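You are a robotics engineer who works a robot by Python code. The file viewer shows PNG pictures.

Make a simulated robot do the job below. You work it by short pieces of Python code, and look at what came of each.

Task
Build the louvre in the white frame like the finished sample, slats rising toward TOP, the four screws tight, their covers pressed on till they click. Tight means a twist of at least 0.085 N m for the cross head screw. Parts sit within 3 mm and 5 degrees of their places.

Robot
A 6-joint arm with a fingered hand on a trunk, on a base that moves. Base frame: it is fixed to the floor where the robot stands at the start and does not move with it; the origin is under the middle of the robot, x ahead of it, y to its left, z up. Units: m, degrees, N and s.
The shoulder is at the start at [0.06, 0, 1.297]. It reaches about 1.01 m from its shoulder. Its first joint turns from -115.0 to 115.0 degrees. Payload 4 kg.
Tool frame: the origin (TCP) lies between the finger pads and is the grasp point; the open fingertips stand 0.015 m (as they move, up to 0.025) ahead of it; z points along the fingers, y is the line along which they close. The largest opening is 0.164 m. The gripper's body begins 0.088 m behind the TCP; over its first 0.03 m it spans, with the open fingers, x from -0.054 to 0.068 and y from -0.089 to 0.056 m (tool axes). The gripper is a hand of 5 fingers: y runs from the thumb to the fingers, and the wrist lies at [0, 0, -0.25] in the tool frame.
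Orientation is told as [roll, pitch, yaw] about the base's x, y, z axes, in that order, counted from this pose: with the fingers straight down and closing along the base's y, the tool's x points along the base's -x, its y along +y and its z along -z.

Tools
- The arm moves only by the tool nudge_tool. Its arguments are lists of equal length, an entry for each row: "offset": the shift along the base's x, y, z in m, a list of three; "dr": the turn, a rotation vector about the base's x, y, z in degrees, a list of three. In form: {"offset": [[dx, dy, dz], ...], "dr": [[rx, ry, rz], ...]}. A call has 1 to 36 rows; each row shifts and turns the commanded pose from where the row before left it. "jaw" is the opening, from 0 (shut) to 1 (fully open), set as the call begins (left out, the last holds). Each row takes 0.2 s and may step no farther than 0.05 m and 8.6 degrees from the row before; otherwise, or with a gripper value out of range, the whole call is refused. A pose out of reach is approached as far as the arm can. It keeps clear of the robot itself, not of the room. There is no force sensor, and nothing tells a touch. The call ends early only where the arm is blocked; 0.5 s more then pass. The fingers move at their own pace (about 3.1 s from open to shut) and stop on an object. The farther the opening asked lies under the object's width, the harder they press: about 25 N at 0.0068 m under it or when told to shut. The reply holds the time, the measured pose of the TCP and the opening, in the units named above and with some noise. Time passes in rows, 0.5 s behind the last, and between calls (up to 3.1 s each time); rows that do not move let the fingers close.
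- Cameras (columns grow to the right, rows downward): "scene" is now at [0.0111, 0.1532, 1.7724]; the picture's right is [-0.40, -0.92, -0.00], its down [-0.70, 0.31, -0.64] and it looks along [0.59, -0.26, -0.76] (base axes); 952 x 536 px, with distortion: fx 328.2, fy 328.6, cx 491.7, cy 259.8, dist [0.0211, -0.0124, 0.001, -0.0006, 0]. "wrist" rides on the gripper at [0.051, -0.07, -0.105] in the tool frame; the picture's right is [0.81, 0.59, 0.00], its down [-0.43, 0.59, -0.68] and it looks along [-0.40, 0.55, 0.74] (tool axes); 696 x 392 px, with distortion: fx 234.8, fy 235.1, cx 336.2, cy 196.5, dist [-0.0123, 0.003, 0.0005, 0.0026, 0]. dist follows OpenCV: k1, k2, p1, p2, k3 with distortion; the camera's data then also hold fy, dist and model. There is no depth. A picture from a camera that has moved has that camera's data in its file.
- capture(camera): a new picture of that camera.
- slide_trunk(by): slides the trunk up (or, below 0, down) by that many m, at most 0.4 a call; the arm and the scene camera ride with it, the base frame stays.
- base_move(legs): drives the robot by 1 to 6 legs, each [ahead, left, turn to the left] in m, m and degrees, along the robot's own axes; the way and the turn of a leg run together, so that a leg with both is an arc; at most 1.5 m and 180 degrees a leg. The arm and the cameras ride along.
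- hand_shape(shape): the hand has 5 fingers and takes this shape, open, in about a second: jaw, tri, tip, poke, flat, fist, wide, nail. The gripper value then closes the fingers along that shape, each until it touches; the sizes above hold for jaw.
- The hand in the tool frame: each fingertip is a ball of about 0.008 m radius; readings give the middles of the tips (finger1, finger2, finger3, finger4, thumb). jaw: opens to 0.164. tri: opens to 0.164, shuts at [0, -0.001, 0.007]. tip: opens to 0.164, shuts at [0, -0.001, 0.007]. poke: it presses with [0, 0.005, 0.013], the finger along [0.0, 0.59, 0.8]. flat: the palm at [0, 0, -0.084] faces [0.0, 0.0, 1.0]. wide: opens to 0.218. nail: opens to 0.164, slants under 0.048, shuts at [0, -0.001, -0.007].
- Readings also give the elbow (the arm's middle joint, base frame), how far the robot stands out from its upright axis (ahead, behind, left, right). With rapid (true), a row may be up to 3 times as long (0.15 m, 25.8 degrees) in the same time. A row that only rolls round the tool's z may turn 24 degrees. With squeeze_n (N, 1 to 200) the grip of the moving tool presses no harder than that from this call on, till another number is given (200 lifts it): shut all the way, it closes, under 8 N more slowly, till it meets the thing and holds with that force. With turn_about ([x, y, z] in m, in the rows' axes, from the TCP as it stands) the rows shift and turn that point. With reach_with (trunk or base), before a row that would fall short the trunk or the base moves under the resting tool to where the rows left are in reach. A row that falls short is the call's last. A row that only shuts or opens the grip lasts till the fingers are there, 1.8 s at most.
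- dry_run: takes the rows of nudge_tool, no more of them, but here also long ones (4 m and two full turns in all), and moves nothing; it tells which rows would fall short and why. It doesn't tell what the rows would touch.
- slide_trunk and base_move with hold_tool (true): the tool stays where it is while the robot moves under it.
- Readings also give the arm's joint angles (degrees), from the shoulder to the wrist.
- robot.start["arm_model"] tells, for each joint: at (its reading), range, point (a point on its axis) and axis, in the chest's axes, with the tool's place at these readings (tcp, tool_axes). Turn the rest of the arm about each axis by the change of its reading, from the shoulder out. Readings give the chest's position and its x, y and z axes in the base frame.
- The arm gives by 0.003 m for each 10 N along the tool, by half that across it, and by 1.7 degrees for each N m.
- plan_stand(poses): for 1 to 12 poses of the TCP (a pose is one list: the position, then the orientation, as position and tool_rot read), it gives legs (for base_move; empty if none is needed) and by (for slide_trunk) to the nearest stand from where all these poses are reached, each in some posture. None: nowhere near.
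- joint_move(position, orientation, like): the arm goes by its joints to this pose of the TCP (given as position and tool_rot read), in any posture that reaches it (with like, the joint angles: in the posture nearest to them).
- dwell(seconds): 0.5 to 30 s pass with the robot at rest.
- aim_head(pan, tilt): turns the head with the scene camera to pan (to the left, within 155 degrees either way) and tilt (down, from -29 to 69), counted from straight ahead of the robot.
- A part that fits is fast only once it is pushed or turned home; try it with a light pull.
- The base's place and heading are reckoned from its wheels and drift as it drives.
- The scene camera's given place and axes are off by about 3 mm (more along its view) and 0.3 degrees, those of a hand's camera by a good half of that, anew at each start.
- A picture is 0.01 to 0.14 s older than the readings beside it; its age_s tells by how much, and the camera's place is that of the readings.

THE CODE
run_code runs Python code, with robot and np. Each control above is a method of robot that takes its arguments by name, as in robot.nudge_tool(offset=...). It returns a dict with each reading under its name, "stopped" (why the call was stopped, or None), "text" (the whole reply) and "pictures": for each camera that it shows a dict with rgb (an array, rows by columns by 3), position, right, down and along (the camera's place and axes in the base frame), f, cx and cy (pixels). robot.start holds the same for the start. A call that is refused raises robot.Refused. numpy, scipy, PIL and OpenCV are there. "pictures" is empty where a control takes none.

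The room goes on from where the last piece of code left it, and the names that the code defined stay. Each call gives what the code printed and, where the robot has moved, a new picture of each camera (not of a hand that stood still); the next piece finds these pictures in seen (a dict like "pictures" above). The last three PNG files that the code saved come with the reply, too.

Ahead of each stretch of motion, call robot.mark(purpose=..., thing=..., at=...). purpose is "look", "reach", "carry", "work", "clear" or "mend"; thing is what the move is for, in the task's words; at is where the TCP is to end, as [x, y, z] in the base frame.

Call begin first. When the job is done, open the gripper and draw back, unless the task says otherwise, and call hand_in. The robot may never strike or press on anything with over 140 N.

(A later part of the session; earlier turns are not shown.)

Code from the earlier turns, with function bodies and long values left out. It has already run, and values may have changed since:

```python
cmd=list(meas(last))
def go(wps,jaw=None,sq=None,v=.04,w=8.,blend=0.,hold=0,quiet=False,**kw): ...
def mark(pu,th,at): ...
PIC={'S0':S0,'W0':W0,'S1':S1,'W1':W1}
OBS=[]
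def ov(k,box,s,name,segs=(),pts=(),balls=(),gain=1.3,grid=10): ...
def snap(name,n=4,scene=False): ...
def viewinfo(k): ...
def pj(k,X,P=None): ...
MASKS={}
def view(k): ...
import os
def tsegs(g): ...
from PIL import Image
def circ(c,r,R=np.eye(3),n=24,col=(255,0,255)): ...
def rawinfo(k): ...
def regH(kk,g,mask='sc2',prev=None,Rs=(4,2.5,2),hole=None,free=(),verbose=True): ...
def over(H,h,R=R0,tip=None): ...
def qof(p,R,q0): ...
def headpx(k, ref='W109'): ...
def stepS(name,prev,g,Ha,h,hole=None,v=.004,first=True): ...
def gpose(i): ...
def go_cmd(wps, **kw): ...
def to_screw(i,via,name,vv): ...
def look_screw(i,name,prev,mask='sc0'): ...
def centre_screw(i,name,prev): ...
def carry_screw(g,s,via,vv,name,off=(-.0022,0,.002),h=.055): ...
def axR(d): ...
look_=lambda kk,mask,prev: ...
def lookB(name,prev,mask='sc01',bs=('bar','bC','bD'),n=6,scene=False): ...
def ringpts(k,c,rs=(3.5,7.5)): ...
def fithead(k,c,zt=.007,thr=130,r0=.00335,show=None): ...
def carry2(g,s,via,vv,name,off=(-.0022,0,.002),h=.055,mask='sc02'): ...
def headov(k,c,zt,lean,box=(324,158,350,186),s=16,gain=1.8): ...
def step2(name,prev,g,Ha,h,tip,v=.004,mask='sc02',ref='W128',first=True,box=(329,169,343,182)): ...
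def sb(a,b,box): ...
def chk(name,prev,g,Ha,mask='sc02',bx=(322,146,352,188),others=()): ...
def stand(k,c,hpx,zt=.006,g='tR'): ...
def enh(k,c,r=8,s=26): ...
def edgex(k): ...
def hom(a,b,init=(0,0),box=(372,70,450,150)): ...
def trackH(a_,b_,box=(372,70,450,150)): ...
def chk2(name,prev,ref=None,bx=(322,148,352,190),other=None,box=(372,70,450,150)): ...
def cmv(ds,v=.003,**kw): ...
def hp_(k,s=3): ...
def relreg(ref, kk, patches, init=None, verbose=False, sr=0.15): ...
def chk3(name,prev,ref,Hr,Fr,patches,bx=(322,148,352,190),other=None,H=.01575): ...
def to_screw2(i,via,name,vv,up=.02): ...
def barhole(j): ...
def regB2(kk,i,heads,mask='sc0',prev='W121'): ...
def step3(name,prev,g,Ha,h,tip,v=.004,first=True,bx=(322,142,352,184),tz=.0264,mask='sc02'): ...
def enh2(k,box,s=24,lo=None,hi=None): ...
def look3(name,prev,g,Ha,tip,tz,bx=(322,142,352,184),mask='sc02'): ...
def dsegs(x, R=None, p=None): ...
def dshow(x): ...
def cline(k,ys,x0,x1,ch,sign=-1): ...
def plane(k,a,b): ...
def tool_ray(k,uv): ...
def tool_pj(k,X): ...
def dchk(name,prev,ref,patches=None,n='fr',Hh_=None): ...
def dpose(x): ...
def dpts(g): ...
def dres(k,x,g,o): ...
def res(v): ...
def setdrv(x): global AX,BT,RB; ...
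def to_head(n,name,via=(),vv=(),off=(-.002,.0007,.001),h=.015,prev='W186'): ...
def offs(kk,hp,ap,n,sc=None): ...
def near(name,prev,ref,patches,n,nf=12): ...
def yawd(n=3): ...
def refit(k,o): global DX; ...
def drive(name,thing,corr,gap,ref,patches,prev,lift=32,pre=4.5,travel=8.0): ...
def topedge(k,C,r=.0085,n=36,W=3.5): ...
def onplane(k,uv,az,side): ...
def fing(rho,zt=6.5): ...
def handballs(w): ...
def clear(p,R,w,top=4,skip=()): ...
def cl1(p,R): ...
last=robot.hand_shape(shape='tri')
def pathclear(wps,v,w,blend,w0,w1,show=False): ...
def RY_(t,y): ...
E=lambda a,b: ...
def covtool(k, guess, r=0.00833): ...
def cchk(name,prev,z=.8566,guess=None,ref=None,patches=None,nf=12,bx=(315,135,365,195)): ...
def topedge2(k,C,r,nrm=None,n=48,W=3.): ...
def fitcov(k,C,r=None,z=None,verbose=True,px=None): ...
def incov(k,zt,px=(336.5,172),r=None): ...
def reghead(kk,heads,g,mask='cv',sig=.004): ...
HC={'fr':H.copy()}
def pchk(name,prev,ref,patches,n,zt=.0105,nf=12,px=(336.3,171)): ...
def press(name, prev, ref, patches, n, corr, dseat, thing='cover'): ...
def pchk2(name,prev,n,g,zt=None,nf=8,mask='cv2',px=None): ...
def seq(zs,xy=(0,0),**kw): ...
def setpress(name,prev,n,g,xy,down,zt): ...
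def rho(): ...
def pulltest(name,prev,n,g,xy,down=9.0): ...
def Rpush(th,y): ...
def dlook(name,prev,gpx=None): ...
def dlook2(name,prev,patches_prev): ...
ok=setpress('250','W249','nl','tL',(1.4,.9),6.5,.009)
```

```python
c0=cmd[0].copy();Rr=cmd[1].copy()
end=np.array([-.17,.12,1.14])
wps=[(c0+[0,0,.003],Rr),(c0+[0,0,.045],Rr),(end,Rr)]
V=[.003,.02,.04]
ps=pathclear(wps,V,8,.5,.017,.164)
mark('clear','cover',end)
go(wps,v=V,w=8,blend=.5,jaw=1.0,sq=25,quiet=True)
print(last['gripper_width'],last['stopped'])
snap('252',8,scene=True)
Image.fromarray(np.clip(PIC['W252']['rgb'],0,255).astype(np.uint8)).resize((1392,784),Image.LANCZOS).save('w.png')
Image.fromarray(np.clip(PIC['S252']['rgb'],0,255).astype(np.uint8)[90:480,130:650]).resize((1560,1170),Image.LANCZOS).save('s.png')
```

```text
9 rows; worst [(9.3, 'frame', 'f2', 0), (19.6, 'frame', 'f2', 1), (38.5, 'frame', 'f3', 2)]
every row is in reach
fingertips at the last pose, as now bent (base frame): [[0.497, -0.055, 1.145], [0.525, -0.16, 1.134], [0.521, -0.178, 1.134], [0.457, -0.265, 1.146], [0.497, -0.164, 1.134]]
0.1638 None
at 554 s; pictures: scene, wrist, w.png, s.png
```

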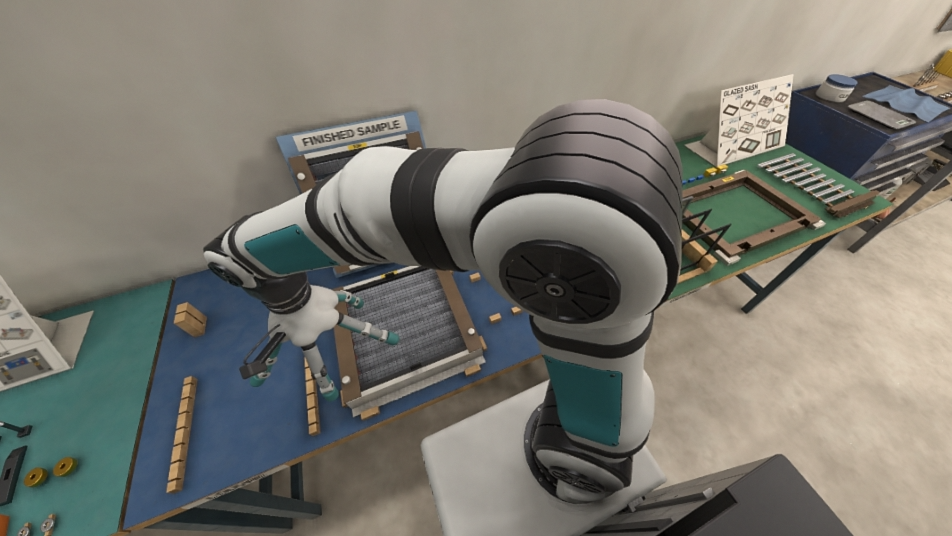

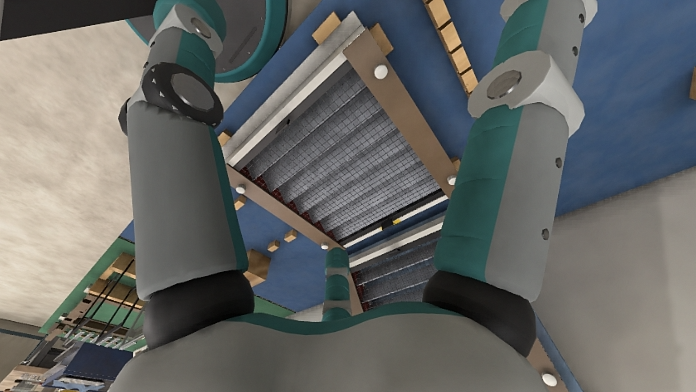

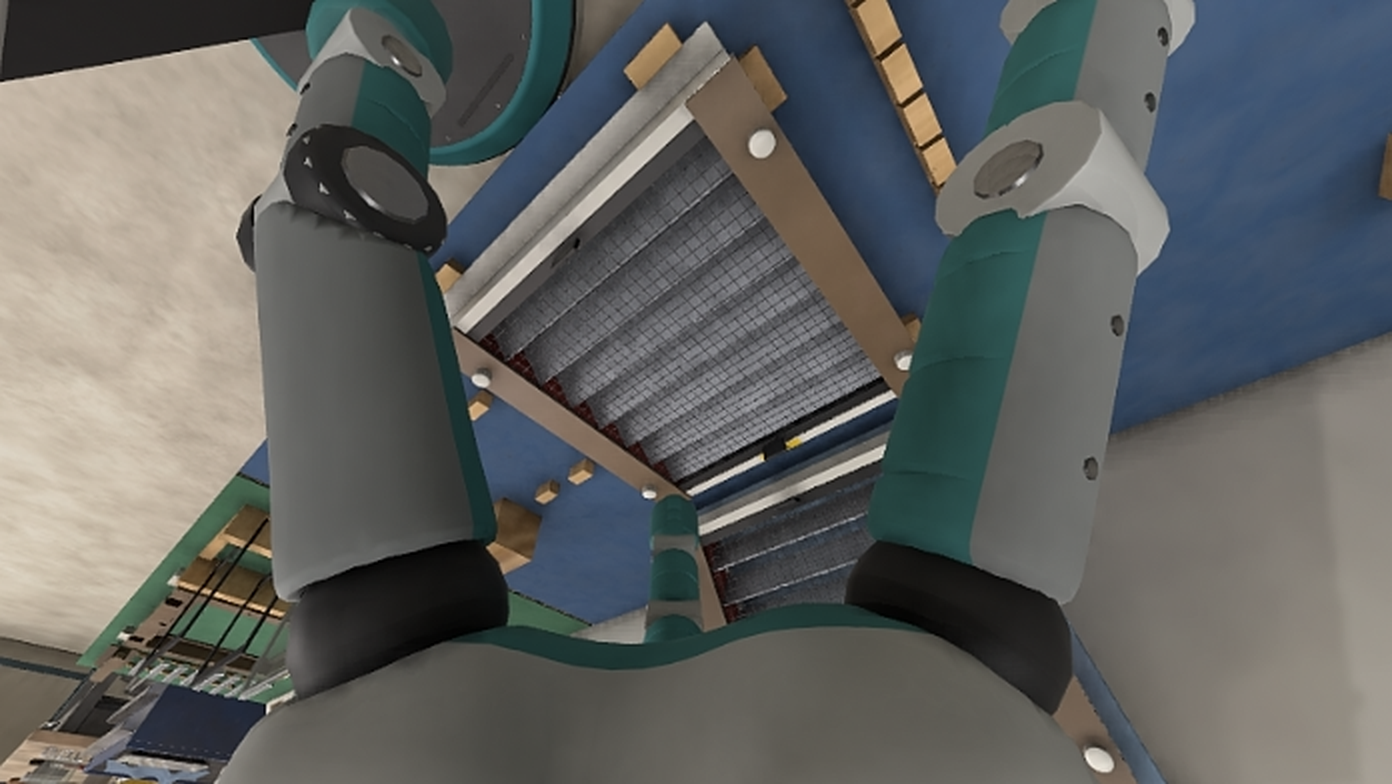

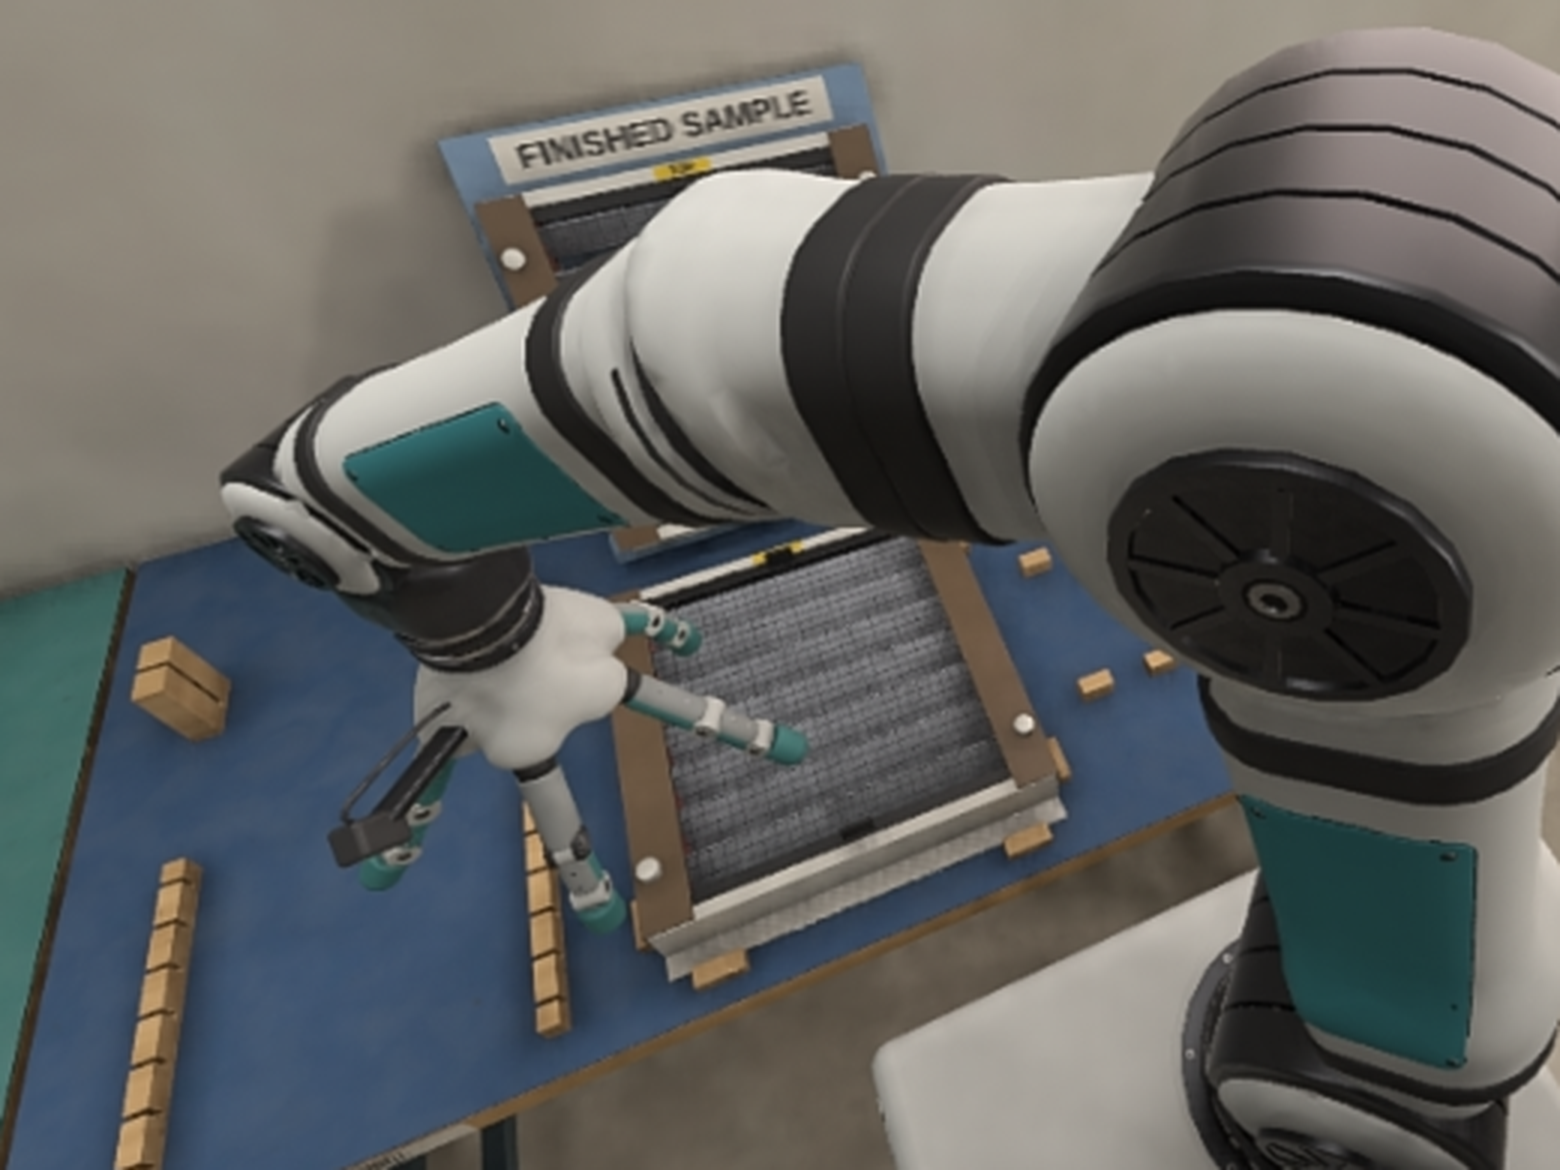

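```python
view('W252')
MASKS['none']=np.zeros_like(MASKS['cv2']) if not np.asarray(MASKS['cv2'])[0,300] else np.ones_like(MASKS['cv2'])
k='W252';OBS[:]=[o for o in OBS if o[1]!=k]
S=tsegs('tL')+tsegs('tR')
for n in HC:
    b=np.r_[HC[n][:2],.899];S=S+circ(b+[0,0,.0087],.0083,col=(255,0,255))
    print(n,np.round(pj(k,np.r_[HC[n][:2],.9077])[0],1))
ov(k,(210,10,480,265),5,'t.png',segs=S,gain=1.3)
a=[]
for n in ['nl','fl','nr','fr']:
    c=pj(k,np.r_[HC[n][:2],.9077])[0].round().astype(int);b=np.r_[HC[n][:2],.899]
    ov(k,(c[0]-14,c[1]-14,c[0]+14,c[1]+14),14,'a.png',segs=circ(b,.0083,col=(0,255,0))+circ(b+[0,0,.0087],.0083,col=(255,0,255)),gain=1.2);a.append(np.array(Image.open('a.png')));os.remove('a.png')
Image.fromarray(np.hstack(a)).save('u.png')
```

```text
fr [324.3 246.4]
nr [240.6 189.6]
fl [453.  181.3]
nl [380.9  72.4]
at 554 s; pictures: t.png, u.png
```

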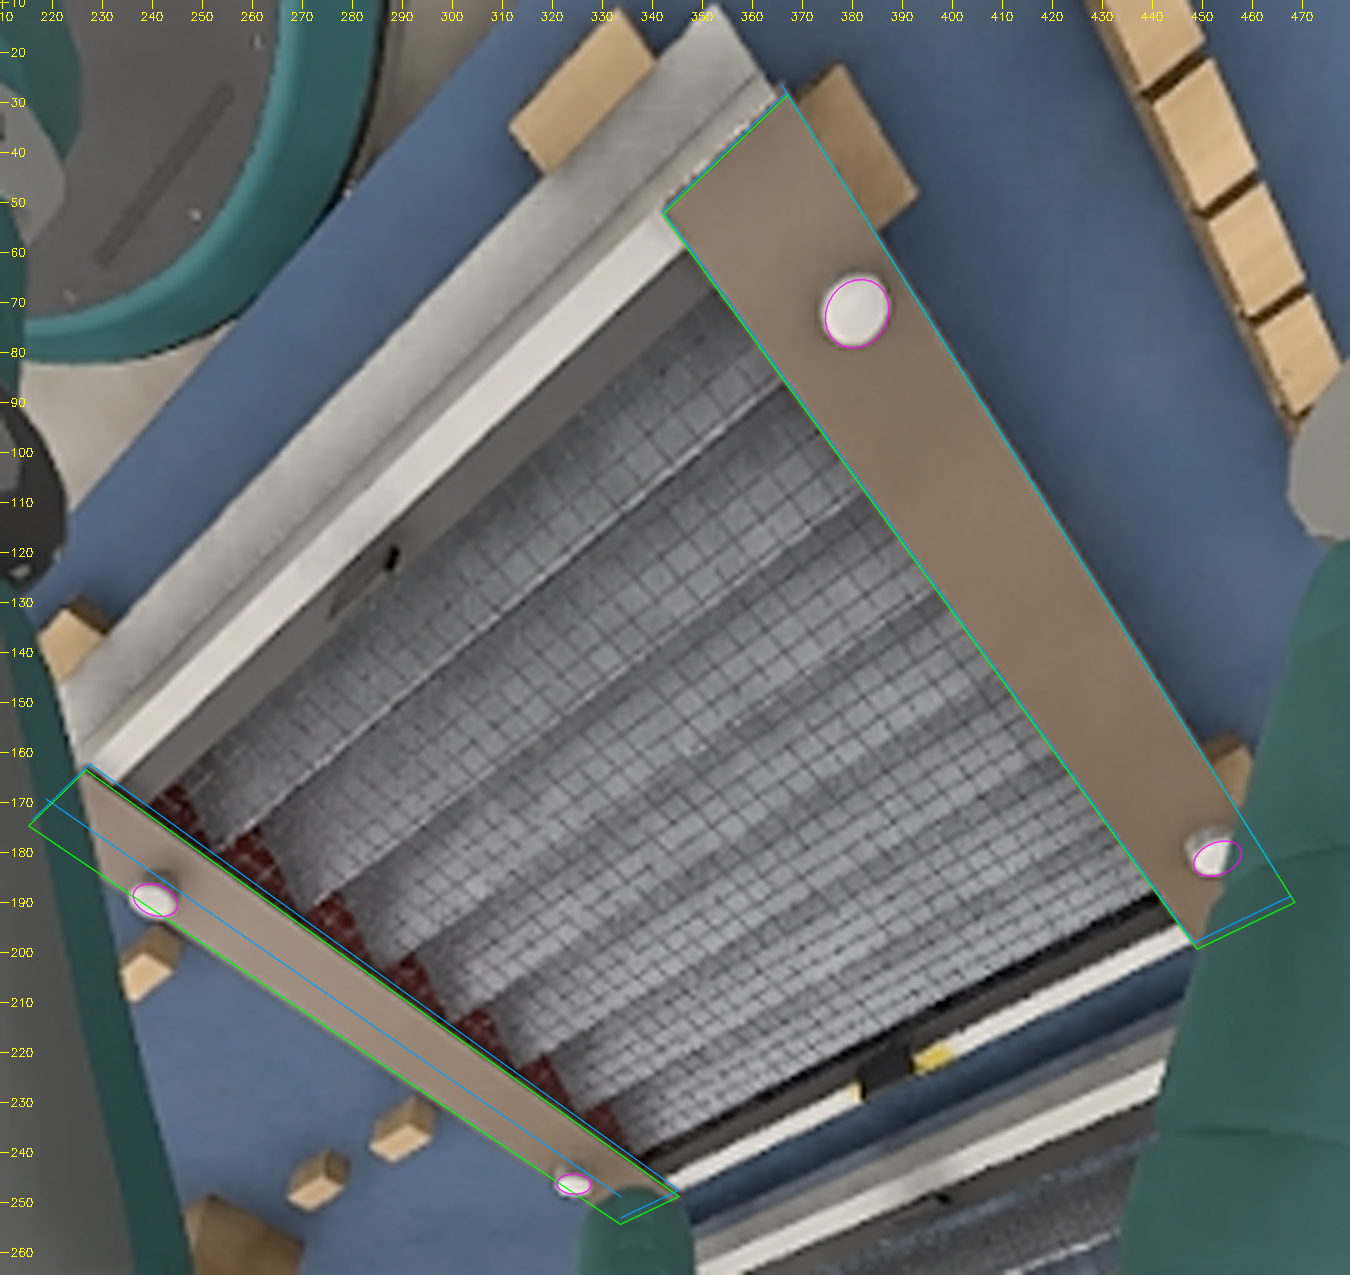

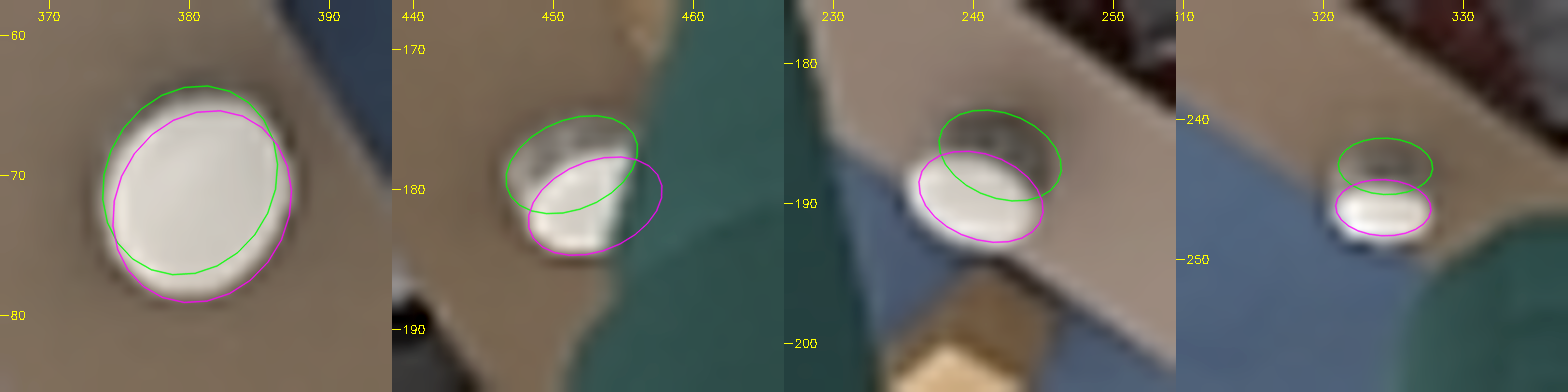

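Request:
hand_in()

```text
Handed in.
```

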